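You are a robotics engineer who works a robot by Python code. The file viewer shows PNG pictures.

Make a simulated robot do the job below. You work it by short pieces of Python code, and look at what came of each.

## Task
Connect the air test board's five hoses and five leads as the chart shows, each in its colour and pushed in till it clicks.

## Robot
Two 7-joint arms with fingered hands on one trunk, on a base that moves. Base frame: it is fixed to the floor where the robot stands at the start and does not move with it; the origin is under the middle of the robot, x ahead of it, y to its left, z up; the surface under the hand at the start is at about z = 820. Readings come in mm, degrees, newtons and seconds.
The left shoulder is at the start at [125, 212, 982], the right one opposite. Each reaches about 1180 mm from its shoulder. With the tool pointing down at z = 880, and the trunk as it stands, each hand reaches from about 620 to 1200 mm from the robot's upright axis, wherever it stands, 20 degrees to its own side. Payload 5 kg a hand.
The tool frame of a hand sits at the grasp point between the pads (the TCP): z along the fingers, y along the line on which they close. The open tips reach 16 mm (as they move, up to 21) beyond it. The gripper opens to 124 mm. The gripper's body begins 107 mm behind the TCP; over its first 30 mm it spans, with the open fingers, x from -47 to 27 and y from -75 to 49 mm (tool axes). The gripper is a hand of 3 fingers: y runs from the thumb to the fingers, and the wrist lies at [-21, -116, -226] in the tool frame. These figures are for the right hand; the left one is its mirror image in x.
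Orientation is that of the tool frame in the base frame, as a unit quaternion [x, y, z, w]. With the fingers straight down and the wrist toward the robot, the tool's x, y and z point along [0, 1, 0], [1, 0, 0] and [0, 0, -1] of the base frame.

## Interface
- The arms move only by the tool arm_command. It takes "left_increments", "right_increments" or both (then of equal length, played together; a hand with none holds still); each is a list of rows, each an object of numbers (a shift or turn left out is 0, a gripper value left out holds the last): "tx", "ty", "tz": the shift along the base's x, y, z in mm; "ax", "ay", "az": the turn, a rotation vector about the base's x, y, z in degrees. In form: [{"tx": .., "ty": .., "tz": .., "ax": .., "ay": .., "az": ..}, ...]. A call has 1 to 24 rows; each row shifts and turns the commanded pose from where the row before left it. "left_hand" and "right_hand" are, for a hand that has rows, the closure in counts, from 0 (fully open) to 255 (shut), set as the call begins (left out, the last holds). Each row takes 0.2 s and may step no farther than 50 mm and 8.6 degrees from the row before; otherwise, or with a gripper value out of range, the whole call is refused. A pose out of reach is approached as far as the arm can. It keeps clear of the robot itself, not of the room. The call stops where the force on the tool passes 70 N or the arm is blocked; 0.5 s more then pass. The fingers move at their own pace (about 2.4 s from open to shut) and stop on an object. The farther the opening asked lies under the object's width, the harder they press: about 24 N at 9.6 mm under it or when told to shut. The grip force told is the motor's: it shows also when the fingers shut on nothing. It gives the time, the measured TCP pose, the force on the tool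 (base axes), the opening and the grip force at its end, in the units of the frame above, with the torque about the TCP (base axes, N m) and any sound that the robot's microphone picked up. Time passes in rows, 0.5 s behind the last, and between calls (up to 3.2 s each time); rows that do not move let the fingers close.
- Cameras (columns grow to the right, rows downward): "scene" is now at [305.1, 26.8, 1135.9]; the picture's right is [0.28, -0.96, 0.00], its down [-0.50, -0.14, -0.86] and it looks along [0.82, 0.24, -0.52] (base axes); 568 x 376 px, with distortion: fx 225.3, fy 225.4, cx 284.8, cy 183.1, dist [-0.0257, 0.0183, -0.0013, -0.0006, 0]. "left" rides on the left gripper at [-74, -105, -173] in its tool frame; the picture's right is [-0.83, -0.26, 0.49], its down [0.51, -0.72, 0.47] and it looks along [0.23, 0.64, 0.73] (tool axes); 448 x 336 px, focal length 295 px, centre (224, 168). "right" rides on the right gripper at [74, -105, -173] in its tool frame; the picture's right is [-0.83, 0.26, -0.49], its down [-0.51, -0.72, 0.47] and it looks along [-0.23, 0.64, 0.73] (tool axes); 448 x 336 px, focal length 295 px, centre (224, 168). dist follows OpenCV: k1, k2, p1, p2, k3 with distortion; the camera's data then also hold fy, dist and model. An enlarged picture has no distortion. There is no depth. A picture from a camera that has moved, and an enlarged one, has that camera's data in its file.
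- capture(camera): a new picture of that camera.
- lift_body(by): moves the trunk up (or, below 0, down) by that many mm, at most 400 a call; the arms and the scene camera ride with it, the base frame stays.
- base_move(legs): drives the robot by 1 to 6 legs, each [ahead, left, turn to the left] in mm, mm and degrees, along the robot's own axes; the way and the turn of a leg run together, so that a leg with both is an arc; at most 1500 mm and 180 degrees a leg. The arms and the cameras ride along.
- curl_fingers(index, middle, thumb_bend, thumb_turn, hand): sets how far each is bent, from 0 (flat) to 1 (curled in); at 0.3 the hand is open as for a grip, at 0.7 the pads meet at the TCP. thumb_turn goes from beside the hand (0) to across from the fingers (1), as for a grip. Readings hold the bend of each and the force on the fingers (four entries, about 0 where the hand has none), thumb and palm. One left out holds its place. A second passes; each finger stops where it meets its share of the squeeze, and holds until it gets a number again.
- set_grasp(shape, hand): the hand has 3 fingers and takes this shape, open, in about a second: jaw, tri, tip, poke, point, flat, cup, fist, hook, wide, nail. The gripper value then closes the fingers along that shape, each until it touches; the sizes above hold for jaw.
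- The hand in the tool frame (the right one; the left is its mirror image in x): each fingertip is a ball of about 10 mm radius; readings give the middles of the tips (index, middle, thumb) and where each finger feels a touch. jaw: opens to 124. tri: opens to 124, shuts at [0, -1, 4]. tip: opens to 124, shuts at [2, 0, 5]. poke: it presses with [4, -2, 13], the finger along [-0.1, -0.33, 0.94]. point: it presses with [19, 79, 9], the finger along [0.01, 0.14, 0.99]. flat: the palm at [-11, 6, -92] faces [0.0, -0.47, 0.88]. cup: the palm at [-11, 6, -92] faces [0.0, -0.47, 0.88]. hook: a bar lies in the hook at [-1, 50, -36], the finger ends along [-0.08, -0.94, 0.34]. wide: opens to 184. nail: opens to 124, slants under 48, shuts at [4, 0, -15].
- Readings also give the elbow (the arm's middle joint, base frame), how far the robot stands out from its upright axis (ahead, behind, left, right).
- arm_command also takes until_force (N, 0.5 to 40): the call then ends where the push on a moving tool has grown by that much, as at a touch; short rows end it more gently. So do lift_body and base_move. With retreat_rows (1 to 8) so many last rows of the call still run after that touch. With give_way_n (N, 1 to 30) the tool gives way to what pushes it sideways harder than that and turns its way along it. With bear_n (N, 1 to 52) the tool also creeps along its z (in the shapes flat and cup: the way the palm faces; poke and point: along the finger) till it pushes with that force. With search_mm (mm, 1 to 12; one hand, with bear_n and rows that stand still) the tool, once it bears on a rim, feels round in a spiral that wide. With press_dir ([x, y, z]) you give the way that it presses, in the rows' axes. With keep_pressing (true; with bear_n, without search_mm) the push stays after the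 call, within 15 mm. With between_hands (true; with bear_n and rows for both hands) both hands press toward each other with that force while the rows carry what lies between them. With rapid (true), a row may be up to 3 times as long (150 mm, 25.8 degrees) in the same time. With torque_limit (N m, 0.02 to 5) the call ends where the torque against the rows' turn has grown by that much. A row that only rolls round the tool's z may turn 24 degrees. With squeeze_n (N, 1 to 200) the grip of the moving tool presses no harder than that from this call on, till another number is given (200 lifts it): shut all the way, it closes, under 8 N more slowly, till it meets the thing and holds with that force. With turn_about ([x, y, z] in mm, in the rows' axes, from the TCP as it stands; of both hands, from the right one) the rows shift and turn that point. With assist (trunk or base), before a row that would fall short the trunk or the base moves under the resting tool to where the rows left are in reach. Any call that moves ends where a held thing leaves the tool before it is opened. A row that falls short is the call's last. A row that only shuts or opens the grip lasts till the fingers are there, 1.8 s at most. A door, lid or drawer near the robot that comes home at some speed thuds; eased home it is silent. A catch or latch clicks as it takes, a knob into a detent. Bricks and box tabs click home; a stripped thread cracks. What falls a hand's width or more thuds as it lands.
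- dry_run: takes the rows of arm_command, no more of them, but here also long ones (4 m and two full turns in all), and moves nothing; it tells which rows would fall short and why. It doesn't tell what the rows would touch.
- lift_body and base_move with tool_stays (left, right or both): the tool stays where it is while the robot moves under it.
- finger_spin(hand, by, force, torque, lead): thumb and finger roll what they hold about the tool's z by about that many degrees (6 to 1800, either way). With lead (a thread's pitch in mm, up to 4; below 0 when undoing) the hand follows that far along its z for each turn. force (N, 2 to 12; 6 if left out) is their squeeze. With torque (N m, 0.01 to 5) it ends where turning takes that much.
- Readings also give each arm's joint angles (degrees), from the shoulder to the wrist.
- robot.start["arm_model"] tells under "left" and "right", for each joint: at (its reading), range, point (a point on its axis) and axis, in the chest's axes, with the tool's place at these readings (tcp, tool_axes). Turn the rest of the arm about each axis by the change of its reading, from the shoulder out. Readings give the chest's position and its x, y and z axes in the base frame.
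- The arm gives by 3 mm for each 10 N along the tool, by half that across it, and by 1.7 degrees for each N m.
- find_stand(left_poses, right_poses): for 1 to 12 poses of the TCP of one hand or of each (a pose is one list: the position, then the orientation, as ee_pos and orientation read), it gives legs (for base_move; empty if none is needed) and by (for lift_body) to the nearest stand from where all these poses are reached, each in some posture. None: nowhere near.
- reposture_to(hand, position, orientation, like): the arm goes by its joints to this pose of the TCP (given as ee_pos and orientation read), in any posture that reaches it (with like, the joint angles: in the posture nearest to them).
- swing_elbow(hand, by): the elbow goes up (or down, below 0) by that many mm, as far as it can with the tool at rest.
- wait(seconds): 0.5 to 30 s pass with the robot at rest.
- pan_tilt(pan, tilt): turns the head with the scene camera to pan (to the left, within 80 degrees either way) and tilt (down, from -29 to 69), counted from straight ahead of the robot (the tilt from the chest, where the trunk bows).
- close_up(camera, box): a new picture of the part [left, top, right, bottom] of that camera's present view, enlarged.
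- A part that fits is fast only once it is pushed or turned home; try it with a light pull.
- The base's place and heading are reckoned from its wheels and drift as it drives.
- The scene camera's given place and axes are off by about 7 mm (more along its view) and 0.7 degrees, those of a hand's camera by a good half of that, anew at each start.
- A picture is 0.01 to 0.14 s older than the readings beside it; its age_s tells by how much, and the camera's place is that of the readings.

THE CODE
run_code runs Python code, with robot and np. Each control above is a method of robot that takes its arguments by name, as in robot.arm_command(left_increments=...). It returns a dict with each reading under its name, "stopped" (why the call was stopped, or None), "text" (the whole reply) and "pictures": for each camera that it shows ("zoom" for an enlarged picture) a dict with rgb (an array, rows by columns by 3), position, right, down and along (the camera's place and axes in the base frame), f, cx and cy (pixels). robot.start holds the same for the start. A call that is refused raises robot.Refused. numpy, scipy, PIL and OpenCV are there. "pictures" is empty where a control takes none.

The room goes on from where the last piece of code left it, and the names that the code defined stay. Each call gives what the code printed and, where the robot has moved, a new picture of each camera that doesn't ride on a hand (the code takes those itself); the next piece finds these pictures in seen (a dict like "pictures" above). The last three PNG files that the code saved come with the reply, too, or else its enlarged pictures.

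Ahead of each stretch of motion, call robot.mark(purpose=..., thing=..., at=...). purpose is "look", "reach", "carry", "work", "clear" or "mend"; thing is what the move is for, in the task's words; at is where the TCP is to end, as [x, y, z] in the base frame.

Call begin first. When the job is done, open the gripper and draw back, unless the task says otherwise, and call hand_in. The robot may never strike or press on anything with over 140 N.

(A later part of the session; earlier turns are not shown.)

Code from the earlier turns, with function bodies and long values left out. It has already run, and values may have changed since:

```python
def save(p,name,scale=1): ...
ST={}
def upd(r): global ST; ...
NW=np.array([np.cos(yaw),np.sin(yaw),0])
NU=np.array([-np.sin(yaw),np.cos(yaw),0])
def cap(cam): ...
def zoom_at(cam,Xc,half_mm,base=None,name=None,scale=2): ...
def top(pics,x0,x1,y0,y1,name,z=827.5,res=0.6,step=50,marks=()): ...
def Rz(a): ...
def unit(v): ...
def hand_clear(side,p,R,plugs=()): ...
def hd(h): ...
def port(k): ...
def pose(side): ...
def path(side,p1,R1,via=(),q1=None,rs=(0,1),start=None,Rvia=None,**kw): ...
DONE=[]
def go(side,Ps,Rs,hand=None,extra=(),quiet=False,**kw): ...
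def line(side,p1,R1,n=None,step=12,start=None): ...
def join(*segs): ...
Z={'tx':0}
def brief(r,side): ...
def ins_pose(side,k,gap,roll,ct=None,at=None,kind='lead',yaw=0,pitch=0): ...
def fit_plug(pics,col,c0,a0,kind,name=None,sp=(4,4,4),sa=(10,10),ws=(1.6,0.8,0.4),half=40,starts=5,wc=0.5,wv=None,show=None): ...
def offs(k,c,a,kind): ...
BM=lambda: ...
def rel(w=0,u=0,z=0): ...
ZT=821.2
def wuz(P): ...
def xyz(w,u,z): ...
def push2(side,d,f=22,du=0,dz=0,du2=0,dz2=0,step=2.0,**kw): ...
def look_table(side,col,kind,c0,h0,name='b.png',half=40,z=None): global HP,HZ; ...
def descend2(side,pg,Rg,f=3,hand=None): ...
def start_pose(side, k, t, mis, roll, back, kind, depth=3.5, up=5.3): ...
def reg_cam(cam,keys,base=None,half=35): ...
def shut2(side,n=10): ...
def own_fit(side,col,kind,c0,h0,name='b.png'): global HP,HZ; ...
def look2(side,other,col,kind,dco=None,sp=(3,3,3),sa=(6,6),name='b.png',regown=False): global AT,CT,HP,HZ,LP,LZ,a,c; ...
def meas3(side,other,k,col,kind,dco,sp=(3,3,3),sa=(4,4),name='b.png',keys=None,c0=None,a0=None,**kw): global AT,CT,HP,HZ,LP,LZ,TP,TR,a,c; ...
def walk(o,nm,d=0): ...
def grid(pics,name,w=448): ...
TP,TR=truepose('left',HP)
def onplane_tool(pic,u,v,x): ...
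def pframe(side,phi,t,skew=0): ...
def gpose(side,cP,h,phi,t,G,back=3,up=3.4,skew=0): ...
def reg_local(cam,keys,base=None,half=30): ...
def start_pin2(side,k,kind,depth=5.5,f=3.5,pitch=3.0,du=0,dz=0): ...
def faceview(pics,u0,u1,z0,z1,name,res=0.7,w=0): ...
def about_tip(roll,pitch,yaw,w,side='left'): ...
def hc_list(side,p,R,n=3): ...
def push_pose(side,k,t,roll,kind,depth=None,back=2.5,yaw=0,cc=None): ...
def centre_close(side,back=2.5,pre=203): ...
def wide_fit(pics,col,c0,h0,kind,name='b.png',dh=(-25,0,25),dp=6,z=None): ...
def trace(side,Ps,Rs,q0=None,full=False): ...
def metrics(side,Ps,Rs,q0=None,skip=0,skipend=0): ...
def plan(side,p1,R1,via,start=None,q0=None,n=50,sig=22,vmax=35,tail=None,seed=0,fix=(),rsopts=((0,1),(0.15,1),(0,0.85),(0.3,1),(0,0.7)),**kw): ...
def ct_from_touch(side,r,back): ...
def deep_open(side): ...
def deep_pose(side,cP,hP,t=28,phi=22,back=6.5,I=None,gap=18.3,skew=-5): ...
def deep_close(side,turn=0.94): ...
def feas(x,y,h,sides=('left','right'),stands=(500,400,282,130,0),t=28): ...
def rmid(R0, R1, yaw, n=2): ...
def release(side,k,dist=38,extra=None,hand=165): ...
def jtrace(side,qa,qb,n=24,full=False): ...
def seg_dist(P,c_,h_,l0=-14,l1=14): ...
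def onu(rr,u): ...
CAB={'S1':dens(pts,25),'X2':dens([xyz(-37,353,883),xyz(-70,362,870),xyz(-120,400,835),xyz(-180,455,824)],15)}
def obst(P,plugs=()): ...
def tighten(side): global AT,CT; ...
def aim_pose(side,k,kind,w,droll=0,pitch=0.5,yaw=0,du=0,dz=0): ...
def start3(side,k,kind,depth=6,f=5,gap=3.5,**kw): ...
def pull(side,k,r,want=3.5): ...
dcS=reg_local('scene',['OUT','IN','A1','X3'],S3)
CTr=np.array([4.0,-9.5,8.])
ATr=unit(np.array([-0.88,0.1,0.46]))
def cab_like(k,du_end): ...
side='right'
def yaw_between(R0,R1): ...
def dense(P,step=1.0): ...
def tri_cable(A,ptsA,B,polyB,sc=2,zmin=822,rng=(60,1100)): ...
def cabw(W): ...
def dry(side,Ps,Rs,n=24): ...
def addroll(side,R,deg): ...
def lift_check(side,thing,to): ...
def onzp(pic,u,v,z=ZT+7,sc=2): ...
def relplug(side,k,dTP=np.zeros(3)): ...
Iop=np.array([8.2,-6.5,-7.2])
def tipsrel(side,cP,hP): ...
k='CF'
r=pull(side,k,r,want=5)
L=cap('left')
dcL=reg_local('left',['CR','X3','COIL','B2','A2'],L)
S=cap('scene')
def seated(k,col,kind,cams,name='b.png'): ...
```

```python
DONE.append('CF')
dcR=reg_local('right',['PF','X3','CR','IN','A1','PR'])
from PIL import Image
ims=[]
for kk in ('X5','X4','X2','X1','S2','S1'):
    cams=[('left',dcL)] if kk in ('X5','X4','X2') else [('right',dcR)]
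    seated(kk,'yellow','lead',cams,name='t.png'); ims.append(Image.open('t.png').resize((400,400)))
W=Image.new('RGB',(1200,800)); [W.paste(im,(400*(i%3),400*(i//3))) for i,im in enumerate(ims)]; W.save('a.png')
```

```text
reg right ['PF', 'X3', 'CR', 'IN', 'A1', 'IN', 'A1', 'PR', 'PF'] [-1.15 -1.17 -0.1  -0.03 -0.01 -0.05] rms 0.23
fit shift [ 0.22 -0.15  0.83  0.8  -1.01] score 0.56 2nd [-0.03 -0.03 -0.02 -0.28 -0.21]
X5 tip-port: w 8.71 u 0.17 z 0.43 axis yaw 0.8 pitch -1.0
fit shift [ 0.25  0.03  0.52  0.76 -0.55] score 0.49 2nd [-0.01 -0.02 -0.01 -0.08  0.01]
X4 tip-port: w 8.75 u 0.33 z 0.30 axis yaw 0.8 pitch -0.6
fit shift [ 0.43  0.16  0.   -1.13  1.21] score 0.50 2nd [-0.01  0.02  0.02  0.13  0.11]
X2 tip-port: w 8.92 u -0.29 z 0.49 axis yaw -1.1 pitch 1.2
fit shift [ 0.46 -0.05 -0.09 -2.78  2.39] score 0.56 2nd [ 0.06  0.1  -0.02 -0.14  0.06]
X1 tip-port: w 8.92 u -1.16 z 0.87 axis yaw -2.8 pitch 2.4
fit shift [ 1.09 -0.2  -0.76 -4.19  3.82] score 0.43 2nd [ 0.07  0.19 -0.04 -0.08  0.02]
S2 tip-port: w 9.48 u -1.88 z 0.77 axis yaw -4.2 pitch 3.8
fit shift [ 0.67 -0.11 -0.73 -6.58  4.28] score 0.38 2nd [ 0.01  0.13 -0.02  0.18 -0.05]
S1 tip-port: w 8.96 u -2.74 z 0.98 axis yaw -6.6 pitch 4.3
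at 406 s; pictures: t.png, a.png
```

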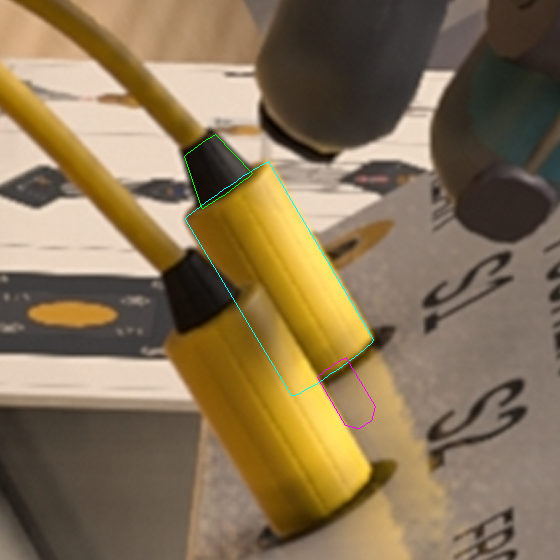

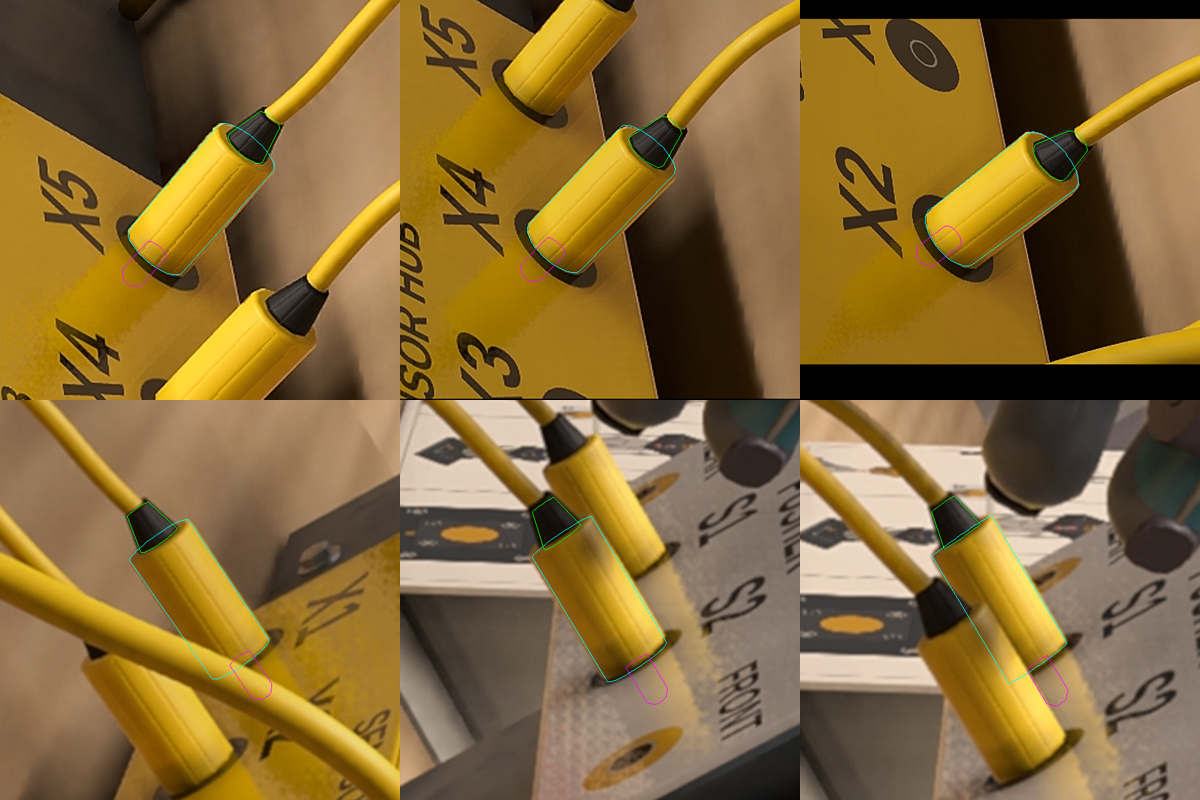

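```python
p,R=pose(side); dTP=np.array([-0.5,0.6,0.3])
Rs4=addroll(side,R,-6)
pS=port('S4')-NW*(2+14+13.5)-Rs4@np.array([1.6,-0.5,4.4])-dTP
print(hand_clear(side,pS,Rs4,[d for d in DONE if d!='S4']), wuz(pS), Rs4[:,1]@BM())
r=release(side,'CF',dist=34)
p,R=pose(side); up_=-Rs4[:,2]
s=path(side,pS,Rs4,via=[pS+up_*42-NU*8],vmax=18)
print([ (np.array([wuz(P_+R_@np.array(t)) for t in ([2,26,5],[0,-26,4])]).round().tolist()) for P_,R_ in zip(*s)])
```

```text
{'table': (172, 11), 'board': (25, 13), 'chart': (180, 6), 'plugs': (9, 11), 'cable': (42, 17)} [-29.86  66.72 986.88] [-0.09  0.97  0.23]
t 407.2 stop:  []
 p [1006.5, 78.8, 1017.8] F [-0.1, -0.4, 1.1] M [0.04, -0.02, 0.01] open 43.7 grip 0.1
 q [80.4, 60.7, -80.5, 95.4, 136.6, -40.7, -103.6] el [569.9, -330.4, 1253.6] tips [[0.8, 33.7, 5.0], [-13.5, -4.1, -57.3], [1.8, -32.1, 4.1]] ff [0.0, 0.0, 0.1, 0.1, 0.0, 0.0] touch None
[[[-35.0, 18.0, 1021.0], [-30.0, -32.0, 1006.0]], [[-37.0, 24.0, 1021.0], [-31.0, -26.0, 1007.0]], [[-40.0, 38.0, 1021.0], [-34.0, -12.0, 1007.0]], [[-42.0, 53.0, 1018.0], [-37.0, 4.0, 1005.0]], [[-42.0, 69.0, 1013.0], [-37.0, 18.0, 1000.0]], [[-39.0, 82.0, 1003.0], [-34.0, 31.0, 992.0]], [[-34.0, 90.0, 993.0], [-28.0, 40.0, 982.0]], [[-32.0, 93.0, 988.0], [-26.0, 42.0, 978.0]]]
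at 407 s; pictures: scene
```

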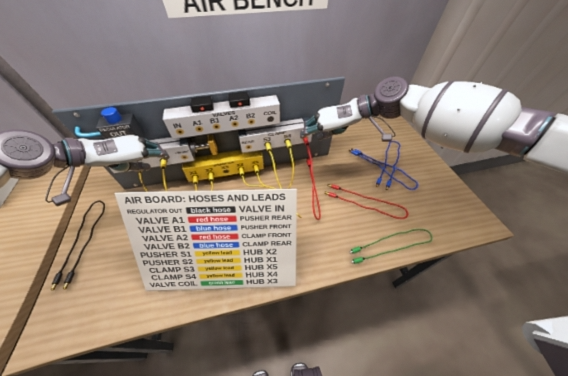

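```python
Rs4=Rz(np.radians(-6))@Rs4; up_=-Rs4[:,2]
pS=port('S4')-NW*(2+14+13.5)-Rs4@np.array([1.6,-0.5,4.4])-dTP
print(hand_clear(side,pS,Rs4,[d for d in DONE if d!='S4']), Rs4[:,1]@BM())
s=path(side,pS,Rs4,via=[pS+up_*46-NU*8],vmax=18)
THING='yellow lead'; k='S4'
robot.mark(purpose='reach',thing='yellow lead at CLAMP S4',at=list(pS.round()))
r=go(side,*s,hand=195)
p,R=pose(side); CT=R.T@(port(k)-NW*16-p); AT=R.T@NW
dcL=reg_local('left',['CR','X3','COIL','B2','A2'])
meas3(side,'left',k,'yellow','lead',dcL,sp=(1.5,0.8,0.8),sa=(3,3),c0=port(k)-NW*16,a0=NW)
print(relplug(side,k,TP-p),(TP+TR@np.array([1.6,-0.5,4.4])-port(k))@BM())
```

```text
{'table': (172, 11), 'board': (22, 13), 'chart': (177, 6), 'plugs': (10, 11), 'cable': (42, 17)} [0.01 0.97 0.23]
t 409.1 stop:  []
 p [1003.1, 154.1, 987.5] F [0.6, 0.8, -0.5] M [-0.02, 0.01, -0.02] open 29.1 grip 0.0
 q [87.7, 56.0, -92.9, 102.3, 116.8, -25.0, -81.9] el [608.6, -307.8, 1269.7] tips [[1.6, 23.5, 5.5], [-13.5, -3.3, -57.3], [0.2, -24.6, 3.2]] ff [0.1, 0.1, 0.1, 0.0, 0.0, 0.0] touch None
reg left ['CR', 'X3', 'B2', 'COIL', 'A2', 'B2', 'COIL', 'A2', 'B2'] [ 0.49 -1.09 -0.95  0.03  0.05  0.03] rms 0.17
reg right ['OUT', 'IN', 'IN', 'A1', 'IN', 'A1', 'B1', 'A1', 'B1', 'B1', 'PR', 'PF', 'CR', 'X3'] [-1.63 -0.44 -0.47  0.04 -0.07 -0.01] rms 0.37
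true-read [-1.51 -0.18 -1.32]
fit shift [ 0.14 -0.9  -0.95  1.89  3.14] score 0.34 2nd [-0.02 -0.02  0.   -0.12  0.08]
tip-port: w 7.10 u -0.14 z 0.30 axis yaw 1.9 pitch 3.1
CT [-11.33  -0.45  11.99] AT [-0.88  0.05  0.47]
[array([-30.2,  22.7,   3.6]), array([-49.3, -17.5,  57.5]), array([-30.4, -24.7,  -4.8])] [-30.85  -0.88  -1.  ]
at 409 s; pictures: scene, b.png
```

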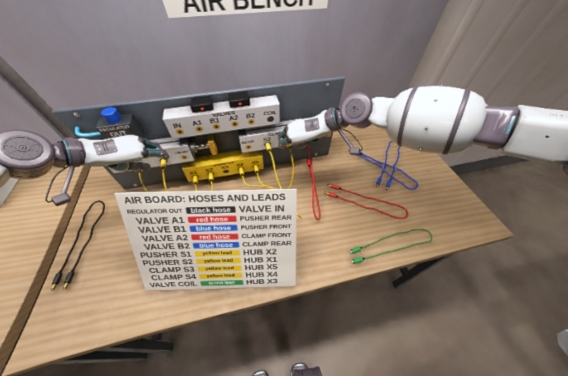

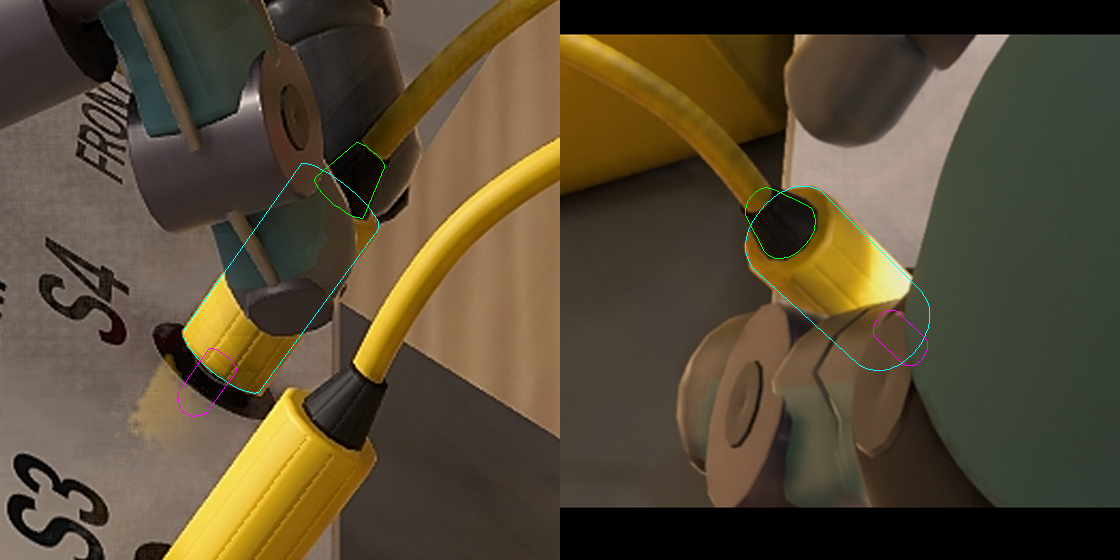

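```python
robot.mark(purpose='work',thing='yellow lead: press CLAMP S4 flush',at=list((pose(side)[0]+NW*4).round()))
r=upd(robot.arm_command(right_increments=[rel(0.8,0.5,0.2),Z,Z,Z],right_hand=255)); brief(r,side)
r=push2(side,10,f=20,step=1.7)
seated('S4','yellow','lead',[('left',dcL)],name='a.png')
```

```text
t 410.3 stop:  []
 p [1003.9, 154.9, 987.4] F [0.0, -0.2, 0.3] M [-0.04, 0.01, -0.02] open 11.3 grip 21.2
 q [87.7, 55.8, -92.8, 102.2, 116.8, -25.1, -81.9] el [608.4, -305.5, 1269.2] tips [[3.3, 13.8, 5.2], [-13.5, -3.3, -57.3], [-0.3, -19.4, 3.9]] ff [0.9, 0.1, 0.1, 0.0, 0.4, 0.0] touch [[2.7, 6.5, 6.4], None, [1.2, -9.3, 6.5]]
stop None [] F(wuz) [-15.37  -6.73   1.9 ] M [-0.07, 0.1, -0.15] open 9.3 grip 24.3 p [1007.8, 153.6, 989.2] tips [14.3, 10.2, 4.2] [1.0, -13.2, 2.0] ff [18.3, 0.0, 0.0, 0.0, 24.6, 0.1]
fit shift [ 1.14  0.75 -1.66 -0.66  4.23] score 0.35 2nd [ 0.06 -0.19 -0.05  0.24  0.14]
S4 tip-port: w 9.58 u 0.49 z 0.04 axis yaw -0.7 pitch 4.2
at 412 s; pictures: scene, a.png
```

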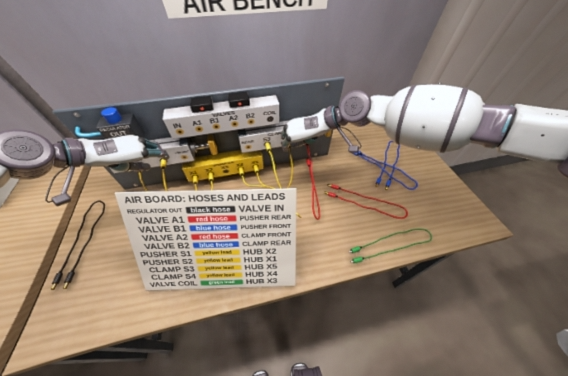

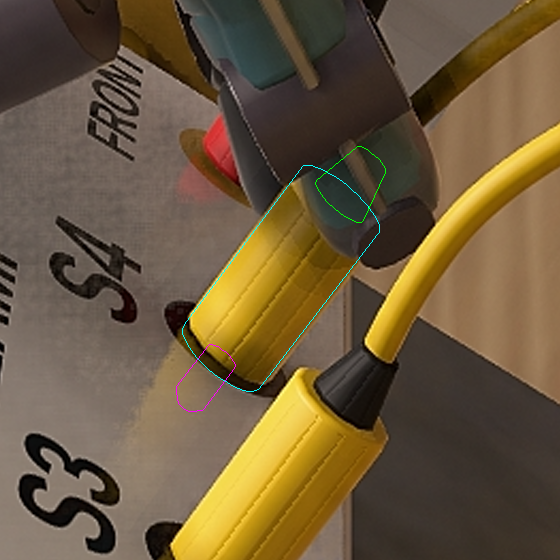

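```python
p,R=pose(side); p1=p-NW*6; p2=p1-R[:,2]*34-NW*6
robot.mark(purpose='clear',thing='yellow lead at CLAMP S4',at=list(p2.round()))
s=join((np.array([p,p-NW*3,p1,p1]),np.array([R]*4)),line(side,p2,R,3,start=(p1,R)))
r=go(side,*s,hand=170)
dcL=reg_local('left',['CR','X3','COIL','B2','A2'])
seated('S4','yellow','lead',[('left',dcL)],name='a.png'); seated('CF','red','hose',[('left',dcL)],name='d.png')
S=cap('scene'); S['dc']=dcS; top([S],560,1150,-350,200,'c.png')
```

```text
t 413.5 stop:  []
 p [986.8, 147.1, 1015.0] F [0.5, -0.4, -0.7] M [-0.01, -0.01, 0.02] open 43.3 grip 0.0
 q [91.0, 58.8, -94.1, 106.4, 115.0, -25.3, -77.9] el [598.1, -320.3, 1288.4] tips [[1.0, 30.3, 5.9], [-13.4, -4.9, -57.6], [0.1, -31.9, 2.6]] ff [0.0, 0.0, 0.1, 0.0, 0.1, 0.1] touch None
reg left ['CR', 'X3', 'B2', 'COIL', 'A2', 'B2', 'COIL', 'A2', 'B2'] [ 0.14  0.3  -1.04  0.02 -0.   -0.  ] rms 0.14
fit shift [ 0.7   0.26 -0.43 -0.97  2.1 ] score 0.54 2nd [-0.03  0.08  0.02 -0.09 -0.05]
S4 tip-port: w 9.18 u -0.13 z 0.41 axis yaw -1.0 pitch 2.1
fit shift [-0.34  0.14 -0.73 -0.27  3.35] score 0.50 2nd [ 0.02  0.04 -0.    0.61  0.11]
CF tip-port: w 14.11 u 0.00 z 0.96 axis yaw -0.3 pitch 3.3
at 413 s; pictures: scene, a.png, d.png, c.png
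```

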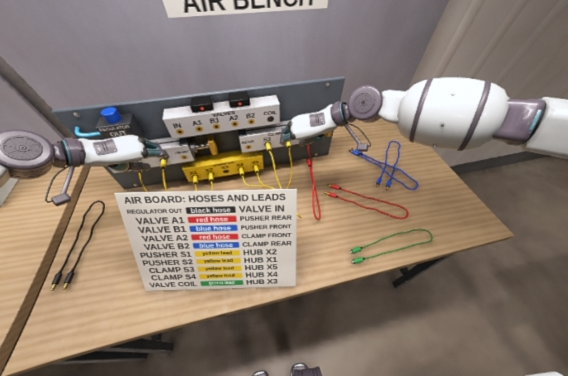

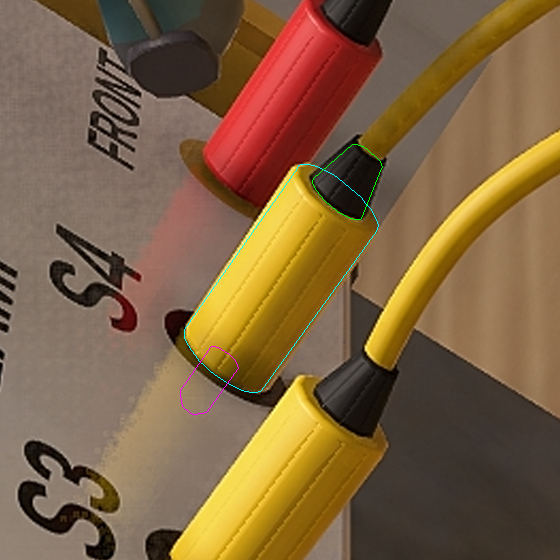

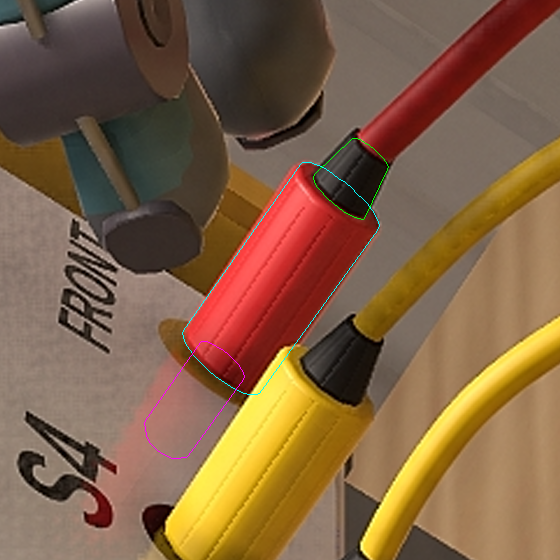

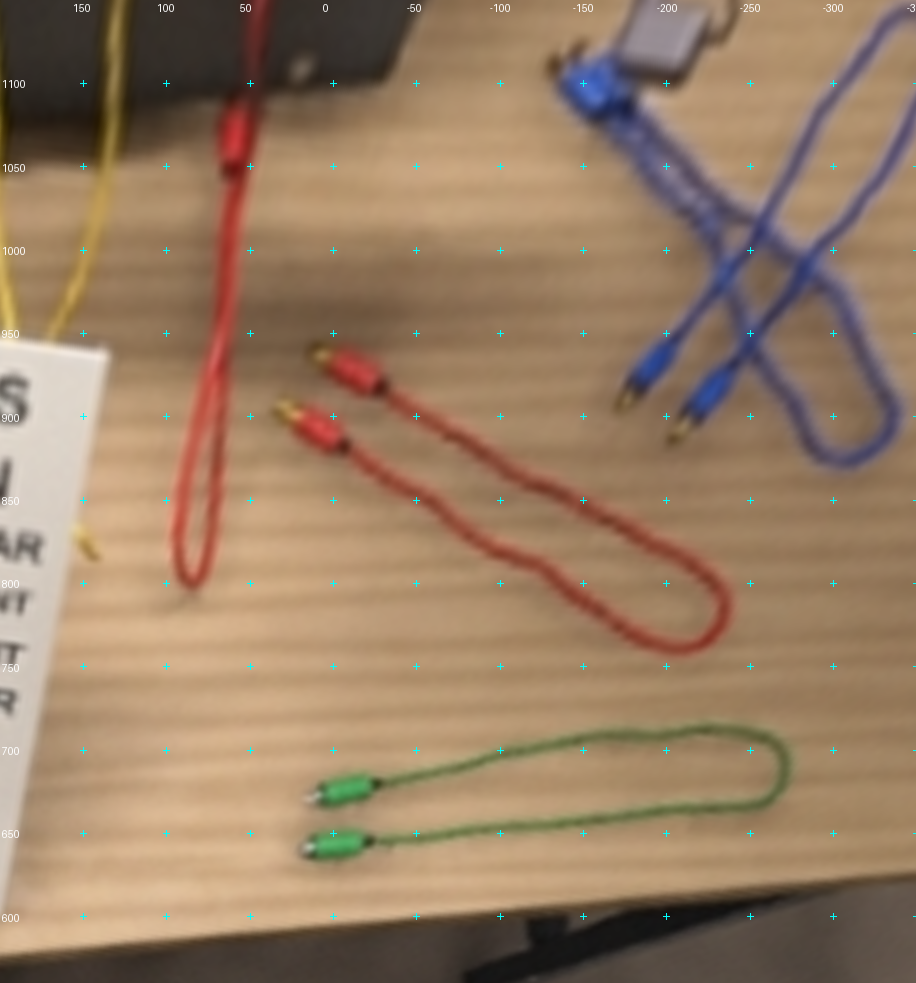

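```python
L=cap('left'); L['dc']=dcL
res={}
for nm,(x,y,h) in dict(g1=(677,-8,102),g2=(642,-1.5,96)).items():
    c0=np.array([x,y,ZT+7]); A=zoom_at('scene',c0,40,S); A['dc']=dcS
    res[nm]=wide_fit([A],'green',c0,h,'lead',name='d.png',dh=(-8,0,8),dp=4)
A=zoom_at('scene',np.array([1066,60,ZT+7]),40,S); A['dc']=dcS; B=zoom_at('left',np.array([1066,60,ZT+7]),40,L); B['dc']=dcL
res['r1b']=wide_fit([A,B],'red',np.array([1066,60,ZT+7]),-3,'hose',name='a.png',dh=(-8,0,8),dp=6); print(wuz(res['r1b'][0]))
CAB['CF']=cabw([(-36,3,979),(-70,2,972),(-110,3,952),(-160,8,915),(-210,15,870),(-245,22,835)])
cP,hP=res['g2']; print(tipsrel.__name__,(res['g1'][0]-cP)@hd(hP),(res['g1'][0]-cP)@hd(hP+90))
pg,Rg,ct,at=deep_pose(side,cP,hP,I=Iop,back=9); p1=pg+[0,0,20]-hd(hP)*22
via=[xyz(-130,20,1050),xyz(-370,-90,990)]
s=plan(side,p1,Rg,via,n=30,vmax=38,sig=15); m=metrics(side,*s)
```

```text
plug [674.17  -6.64 828.21] heading 103.1 score 0.42
plug [641.75  -1.41 828.22] heading 96.4 score 0.42
plug [1060.88   60.29  828.31] heading 1.8 score 0.51
[ 18.83 -32.08 828.2 ]
tipsrel -8.776069285211465 -31.638250001509405
rs (0, 1) via [array([-130.,   20., 1050.]), array([-370.,  -90.,  990.])]
n 15 {'table': (24, 12, 'r15'), 'board': (40, 13, 'r0'), 'plugs': (37, 11, 'r0'), 'cable': (56, 11, 'r0'), 'margin': (11, 7, 'r15'), 'self': (44, 0, 'r4')} dq 8 q [  73.   83.  -99.  127.   97.  -61. -160.]
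at 413 s; pictures: d.png, a.png
```

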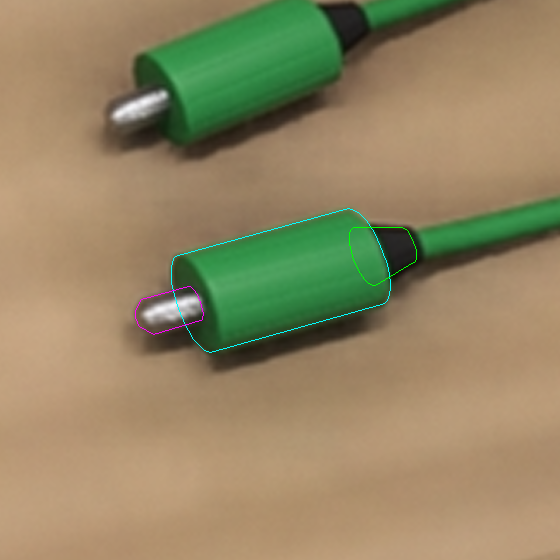

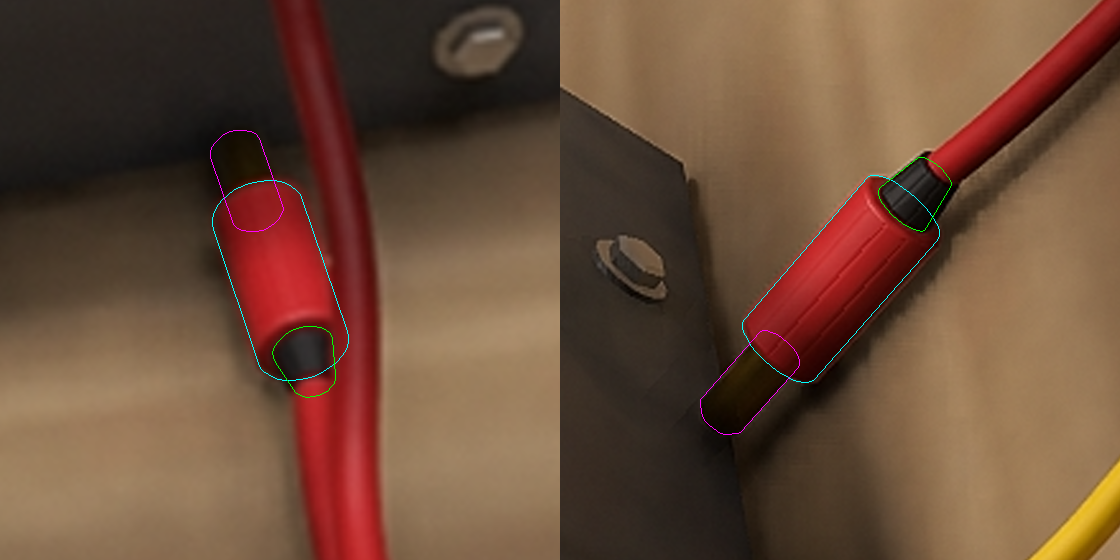

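```python
THING='green lead'
robot.mark(purpose='reach',thing='green lead, first plug',at=list(pg.round()))
r=deep_open(side)
r=go(side,*s)
HP=cap(side); HZ=zoom_at(side,cP,45,HP); cP2,hP2=wide_fit([HZ],'green',cP,hP,'lead',dh=(0,),dp=3); print(cP2-cP,hP2-hP); save(HP,'a.png',2); print(tipsrel(side,cP2,hP2))
```

```text
414.7 [0.76, 0.93, 0.55, 0.94] [[8.4, -6.2, -6.8], [-13.4, -4.9, -57.6], [14.3, -45.2, 4.2]]
t 418.2 stop:  []
 p [621.6, -24.4, 847.4] F [-0.4, -0.6, 0.5] M [0.05, 0.01, 0.03] open 25.6 grip 0.1
 q [72.5, 82.5, -98.6, 127.1, 96.8, -61.4, -160.0] el [404.5, -402.9, 1300.7] tips [[8.4, -6.2, -6.8], [-13.4, -4.9, -57.6], [14.3, -45.2, 4.2]] ff [0.0, 0.0, 0.1, 0.0, 0.0, 0.0] touch None
plug [643.46  -1.7  828.21] heading 96.6 score 0.20
[ 1.7  -0.28  0.  ] 0.21336708251185144
[array([-31.2,  20.2,  29.9]), array([-35.2, -20.6,  30.8])]
at 418 s; pictures: scene, b.png, a.png
```

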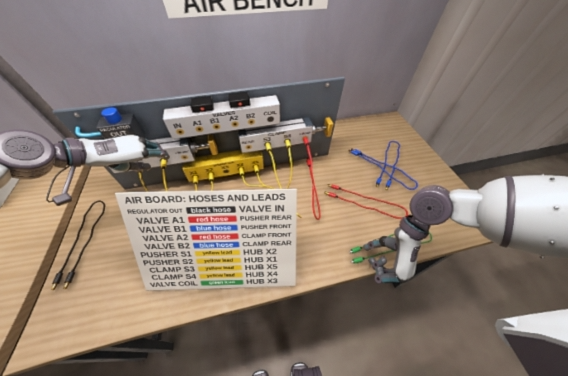

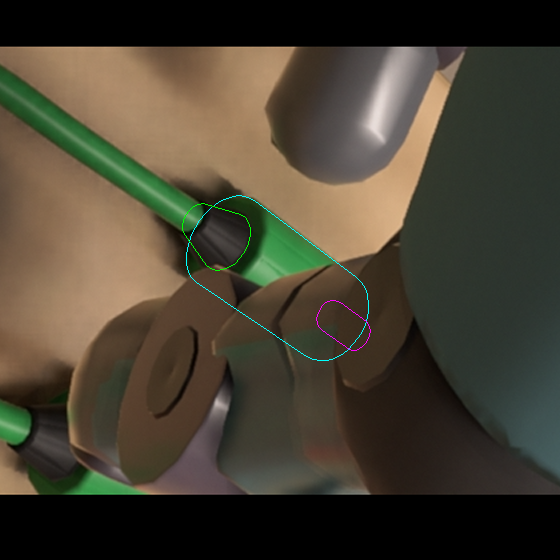

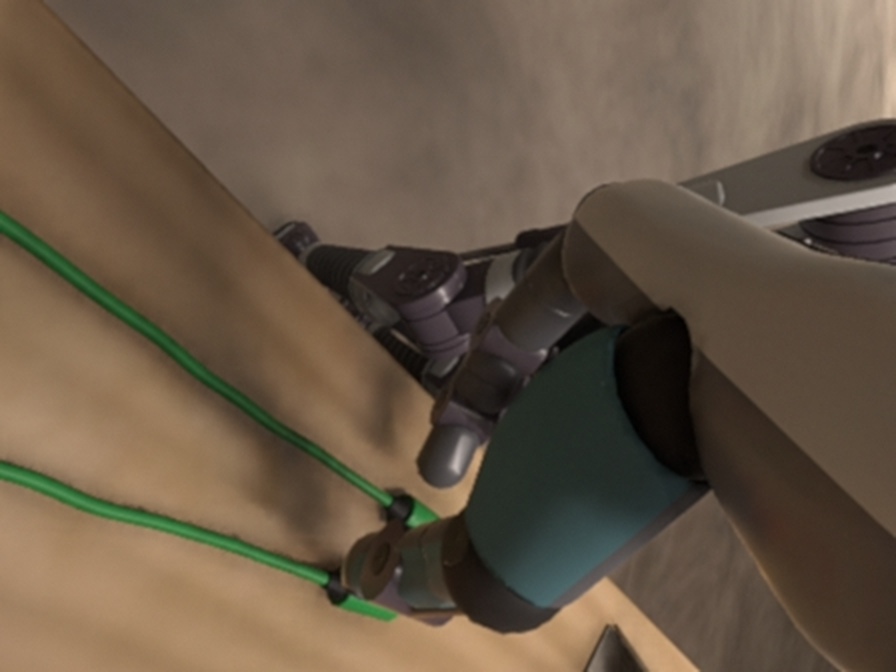

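```python
cP=(cP+cP2)/2+(cP2-cP)*0.3; hP=hP2
def slide_in(side,cP,hP,back=9,start=-23,t=28,phi=22,gap=18.3,h=2.0,side_off=1.5,f=3.0):
    pg,Rg,ct,at=deep_pose(side,cP,hP,back=back,t=t,phi=phi,gap=gap); f_=hd(hP); l_=hd(hP+(90 if side=='right' else -90))*side_off
    a0=pg+f_*start+l_+[0,0,h+4]; a1=pg+f_*start*0.9+l_+[0,0,h]; a2=pg+f_*start*0.15+l_*0.3+[0,0,h*0.8]
    s=join(line(side,a0,Rg,2),line(side,a1,Rg,1,start=(a0,Rg)),line(side,a2,Rg,4,start=(a1,Rg)),line(side,pg+[0,0,0.8],Rg,1,start=(a2,Rg)),line(side,pg-[0,0,4],Rg,4,start=(pg+[0,0,0.8],Rg)))
    r=go(side,*s,until_force=f); print(tipsrel(side,cP,hP)); return r,at
r,at=slide_in(side,cP,hP)
HP=cap(side); save(HP,'a.png',2); HZ=zoom_at(side,cP,45,HP); cP3,hP3=wide_fit([HZ],'green',cP,hP,'lead',dh=(0,),dp=2); print(tipsrel(side,cP3,hP3))
```

```text
t 421.4 stop: stopped in row 12 (right hand): the force on the tool changed by as much as was asked; the commanded pose now lies on the row's line, as far along as the tool g []
 p [619.2, -1.9, 826.6] F [1.4, 1.0, 4.3] M [-0.05, 0.01, 0.0] open 25.2 grip 2.4
 q [70.4, 79.2, -98.8, 126.9, 93.3, -59.1, -156.9] el [421.6, -393.5, 1279.2] tips [[8.3, -6.2, -5.9], [-13.4, -4.9, -57.6], [14.3, -45.2, 4.2]] ff [4.0, 0.0, 0.0, 0.1, 0.2, 0.0] touch [[15.0, -1.4, 1.5], None, None]
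[array([-8.1, 19.3,  8.5]), array([-12.2, -21.2,  10.5])]
plug [642.18  -1.62 828.22] heading 96.5 score 0.31
[array([-8.3, 18.3,  8.5]), array([-12.3, -22.1,  10.5])]
at 422 s; pictures: scene, a.png, b.png
```

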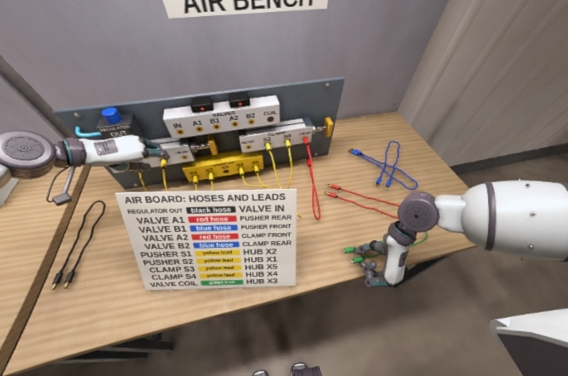

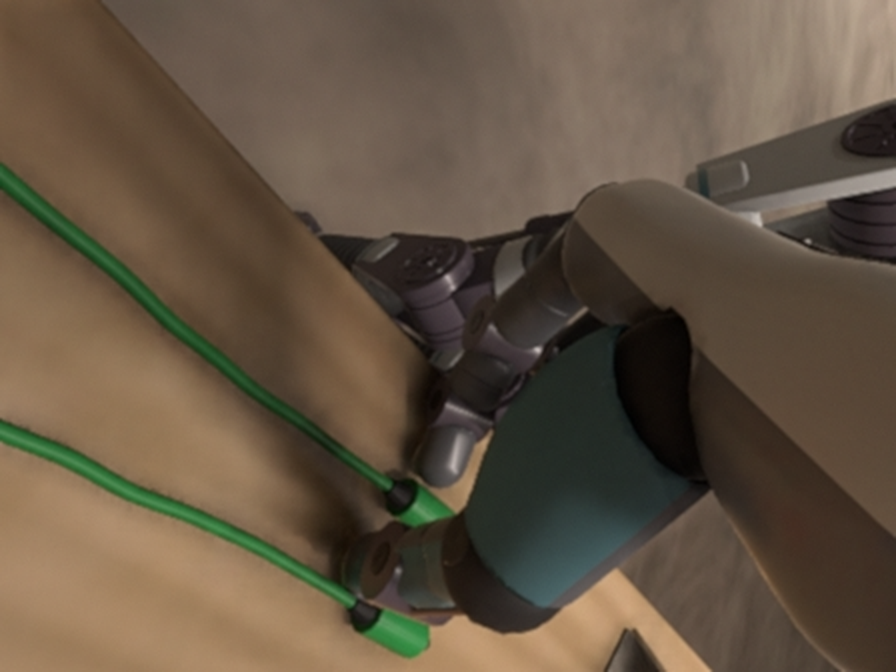

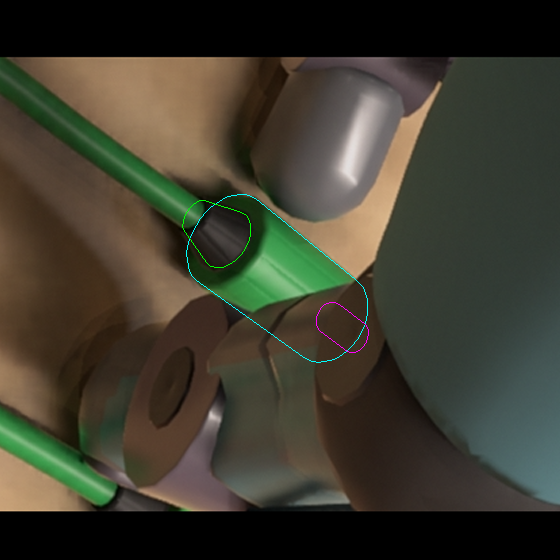

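```python
k='X3'
r=deep_close(side)
if r[side+'_grip_force']>8:
    r=lift_check(side,'green lead to HUB X3',ins_pose(side,k,9,12,CTr,ATr)[0])
    AT=at; CT,AT=ct_from_touch(side,r,8); print(CT,AT); AT=unit(np.array([-0.89,0.06,0.45]))
    p,R=pose(side); HZ=zoom_at(side,p+R@CT,45,cap(side),'a.png')
    p1,R1=ins_pose(side,k,11,12); print(hand_clear(side,*ins_pose(side,k,-11,12),DONE))
    via=[xyz(-330,-70,980),xyz(-190,60,1050),xyz(-110,290,1040),xyz(-60,305,930)]
    s=plan(side,p1,R1,via,n=60,vmax=30,sig=14,rsopts=((0,0.7),(0,0.6),(0,0.85),(0.1,0.7)))
    print(np.array([wuz(x) for x in s[0]]).round().T)
```

```text
t 422.8 stop:  []
 p [621.7, -1.3, 828.3] F [1.6, 1.0, 7.0] M [-0.01, -0.19, 0.09] open 15.1 grip 11.4
 q [70.4, 79.3, -98.8, 127.0, 93.1, -59.0, -157.0] el [421.6, -394.8, 1282.5] tips [[6.8, -4.8, -7.2], [-13.4, -4.9, -57.6], [9.2, -31.3, 7.3]] ff [8.7, 0.0, 0.0, 0.1, 14.0, 0.0] touch [[6.8, -8.9, 0.3], None, [11.8, -27.5, 7.5]]
[0.76, 0.93, 0.7, 0.97] [11.47  7.51]
t 423.9 stop:  []
 p [620.3, -2.6, 858.5] F [-0.2, 0.0, -0.3] M [0.0, -0.05, -0.01] open 14.7 grip 10.3
 q [71.8, 81.3, -96.8, 129.6, 94.9, -61.8, -156.0] el [409.6, -400.7, 1293.8] tips [[7.0, -3.9, -5.2], [-13.4, -4.9, -57.6], [12.9, -31.1, 7.6]] ff [10.7, 0.0, 0.0, 0.1, 10.2, 0.0] touch [[9.9, -8.7, 1.1], None, [10.7, -23.1, 4.6]]
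[  3.34 -15.56   6.78] [-0.87  0.04  0.49]
{'table': (79, 11), 'board': (2, 13), 'chart': (109, 14), 'plugs': (19, 11), 'cable': (38, 11)}
rs (0, 0.85) via [array([-316., -133.,  973.]), array([-156.,   68., 1064.]), array([-107.,  275., 1056.]), array([-31., 293., 944.])]
n 27 {'table': (36, 12, 'r0'), 'board': (22, 13, 'r27'), 'chart': (37, 8, 'r15'), 'plugs': (19, 11, 'r27'), 'cable': (40, 11, 'r27'), 'arm-chart': (51, 2, 'r27'), 'margin': (14, 4, 'r0'), 'self': (36, 0, 'r15')} dq 13 q [ 81.  32. -95.  97.  65. -20. -26.]
[[-426. -418. -401. -381. -360. -338. -316. -294. -273. -253. -235. -218.
  -203. -188. -175. -162. -150. -138. -127. -116. -104.  -89.  -74.  -60.
   -47.  -37.  -33.  -33.]
 [ -55.  -60.  -69.  -78.  -82.  -82.  -78.  -68.  -55.  -37.  -17.    5.
    28.   52.   77.  103.  130.  156.  183.  210.  234.  254.  270.  282.
   291.  300.  307.  311.]
 [ 858.  866.  883.  903.  922.  942.  960.  977.  992. 1005. 1016. 1025.
  1033. 1040. 1046. 1050. 1053. 1054. 1052. 1047. 1037. 1022. 1002.  980.
   956.  929.  905.  894.]]
at 424 s; pictures: scene, a.png
```

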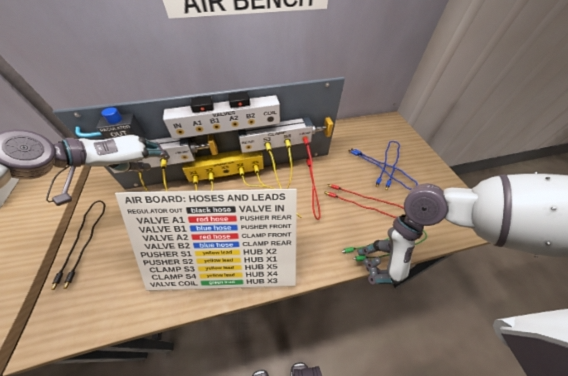

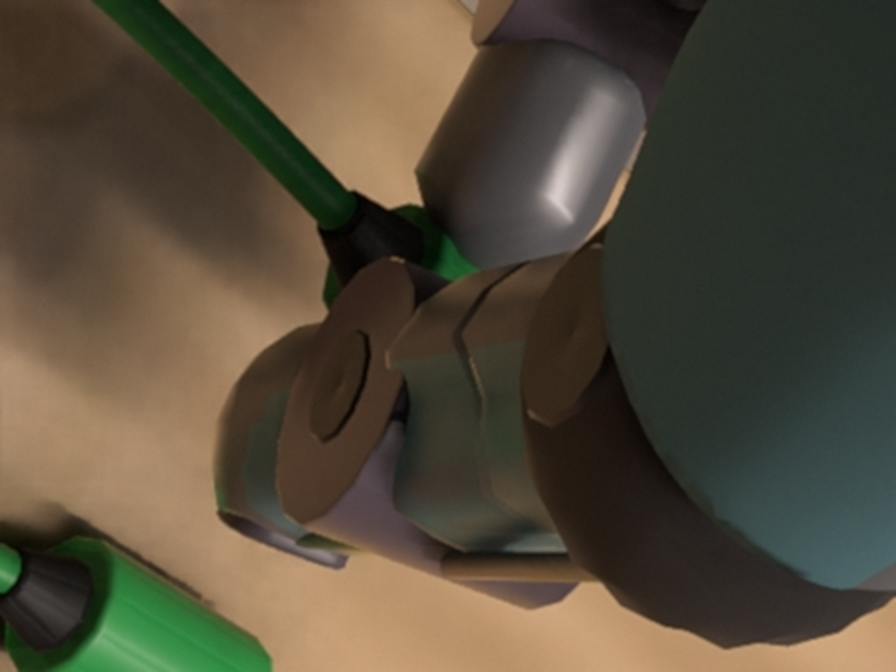

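```python
p,R=pose(side); c0=p+R@CT
HZ=zoom_at(side,c0,40); A=zoom_at('scene',c0,40); A['dc']=dcS
cc,aa=fit_plug([HZ,A],'green',c0,R@AT,'lead','b.png',sp=(3,2,2),sa=(8,8)); ct_,at_=R.T@(cc-p),R.T@aa; print(ct_,at_)
for t in np.array(ST['right_fingertips'])[[0,2]]: d=t-ct_; print('axial',(d@at_).round(1),'radial',np.linalg.norm(d-at_*(d@at_)).round(1))
for t in [r['right_touch'][0],r['right_touch'][2]]: d=np.array(t)-ct_; print('touch axial',(d@at_).round(1),(d-at_*(d@at_)).round(1))
```

```text
fit shift [-0.09 -0.19 -0.96 -7.4  -1.13] score 0.23 2nd [1.24 0.   2.   2.87 3.14]
[  3.87 -15.42   7.6 ] [-0.86 -0.05  0.5 ]
axial -9.8 radial 14.5
axial -6.9 radial 16.7
touch axial -8.8 [-1.6  6.2 -2. ]
touch axial -7.0 [ 0.8 -8.1  0.5]
at 424 s; pictures: b.png
```

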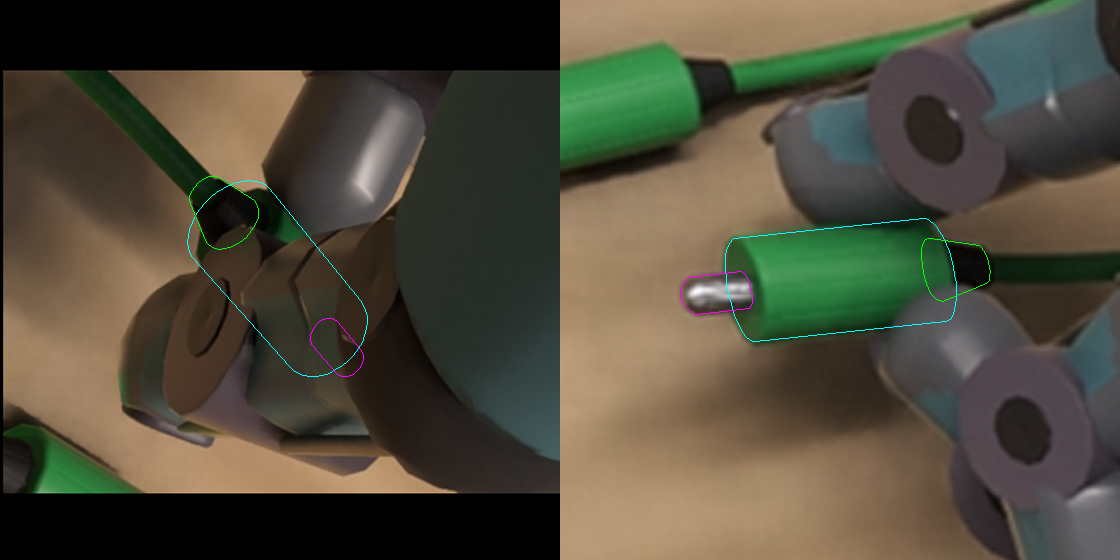

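```python
CT,AT=ct_,at_
r=tighten(side)
p,R=pose(side); c0=p+R@CT
HZ=zoom_at(side,c0,40); A=zoom_at('scene',c0,40); A['dc']=dcS
cc,aa=fit_plug([HZ,A],'green',c0,R@AT,'lead','b.png',sp=(3,2,2),sa=(8,8)); ct_,at_=R.T@(cc-p),R.T@aa; print(ct_,at_)
for t in np.array(ST['right_fingertips'])[[0,2]]: d=t-ct_; print('axial',(d@at_).round(1),'radial',np.linalg.norm(d-at_*(d@at_)).round(1))
```

```text
t 424.8 stop:  []
 p [620.5, -2.5, 858.2] F [0.3, -0.8, -1.2] M [0.02, 0.02, 0.04] open 12.9 grip 19.1
 q [71.8, 81.3, -96.8, 129.5, 95.0, -61.8, -156.1] el [409.6, -400.7, 1293.8] tips [[9.3, 0.3, -4.1], [-13.4, -4.9, -57.6], [6.0, -24.8, 5.3]] ff [19.7, 0.0, 0.0, 0.0, 19.6, 0.0] touch [[8.0, -3.1, 1.7], None, [8.3, -17.1, 6.2]]
fit shift [ 0.39  1.81 -1.71 14.38 -7.09] score 0.24 2nd [ 0.    0.01 -0.06 -0.05  0.13]
[ 1.63 -7.92  8.13] [-0.83  0.22  0.52]
axial -10.9 radial 12.5
axial -8.8 radial 15.3
at 425 s; pictures: scene, b.png
```

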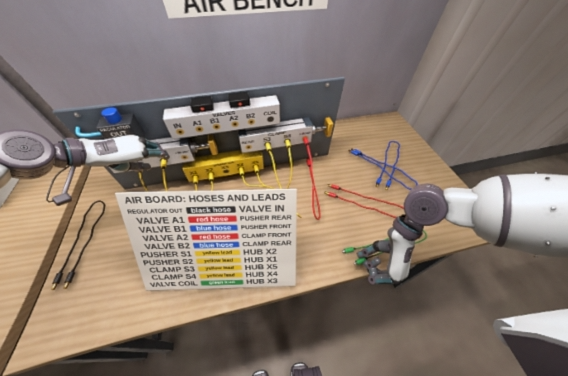

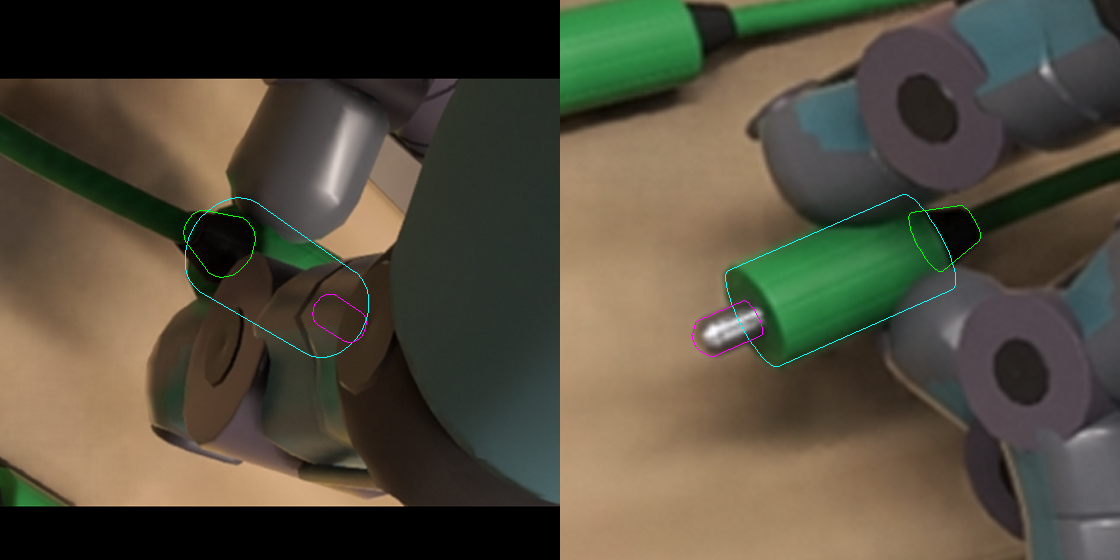

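```python
CT=np.array([0.8,-8.2,8.5]); AT=unit(np.array([-0.85,0.2,0.5]))
for roll in (8,12,16): print(roll,hand_clear(side,*ins_pose(side,k,-11,roll),DONE),hc_list(side,*ins_pose(side,k,-11,roll)))
p1,R1=ins_pose(side,k,12,13)
via=[xyz(-316,-133,973),xyz(-156,68,1064),xyz(-107,275,1056),xyz(-45,293,944)]
s=plan(side,p1,R1,via,n=40,vmax=32,sig=8,rsopts=((0,0.85),(0,0.7)))
m=metrics(side,*s); print(m)
```

```text
8 {'table': (77, 11), 'board': (1, 13), 'chart': (81, 16), 'plugs': (15, 11), 'cable': (34, 11)} [(13, 1.0), (17, 7.6), (12, 14.1)]
12 {'table': (75, 11), 'board': (2, 13), 'chart': (85, 16), 'plugs': (12, 11), 'cable': (31, 11)} [(13, 2.4), (17, 7.6), (12, 14.1)]
16 {'table': (73, 11), 'board': (4, 13), 'chart': (89, 16), 'plugs': (9, 11), 'cable': (28, 11)} [(13, 3.8), (17, 7.6), (12, 14.1)]
rs (0, 0.85) via [array([-319., -155.,  982.]), array([-142.,   73., 1012.]), array([-108.,  241., 1036.]), array([-36., 254., 936.])]
n 25 {'table': (36, 12, 'r0'), 'board': (23, 13, 'r25'), 'chart': (32, 14, 'r20'), 'plugs': (16, 11, 'r25'), 'cable': (37, 11, 'r25'), 'arm-chart': (31, 1, 'r25'), 'margin': (14, 4, 'r0'), 'self': (42, 0, 'r13')} dq 22 q [ 69.  34. -83. 100.  43. -23.  -8.]
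{'defc': -2.91231596078881, 'cl': 16.005491615322878, 'clend': 16.005491615322878, 'm': 14.048381107271382, 'mend': 43.67746587536483, 'dq': 22.656707648563803, 'q': array([ 69.49,  33.73, -83.4 , 100.32,  42.7 , -22.57,  -8.43]), 'err': np.float64(0.7223426651587684), 'n': 25}
at 425 s; pictures: none, as the robot has not moved
```

```python
robot.mark(purpose='carry',thing='green lead to HUB X3',at=list(p1.round()))
r=go(side,s[0][:16],s[1][:16])
S=cap('scene'); zoom_at('scene',xyz(-240,-60,850),300,S,'a.png'); save(cap('right'),'b.png',2)
p,R=pose(side); s2=(np.vstack([p[None],s[0][16:]]),np.concatenate([R[None],s[1][16:]])); Q=trace(side,*s2)
```

```text
t 428.4 stop:  []
 p [886.5, 196.4, 1019.0] F [0.5, 0.7, -0.2] M [0.02, 0.04, 0.01] open 12.6 grip 18.4
 q [85.9, 57.1, -86.9, 112.2, 118.0, -45.8, -106.0] el [600.1, -312.8, 1268.4] tips [[9.3, 0.3, -4.1], [-13.4, -4.9, -57.6], [7.2, -25.4, 5.6]] ff [18.5, 0.0, 0.0, 0.0, 18.7, 0.0] touch [[8.3, -3.6, 2.2], None, [7.4, -17.3, 4.7]]
n 10 {'board': (23, 13, 'r10'), 'chart': (32, 14, 'r5'), 'plugs': (16, 11, 'r10'), 'cable': (37, 11, 'r10'), 'arm-chart': (31, 1, 'r10'), 'margin': (31, 4, 'r0'), 'self': (42, 0, 'r0')} dq 22 q [ 70.  34. -84. 100.  43. -23.  -8.]
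at 429 s; pictures: scene, a.png, b.png
```

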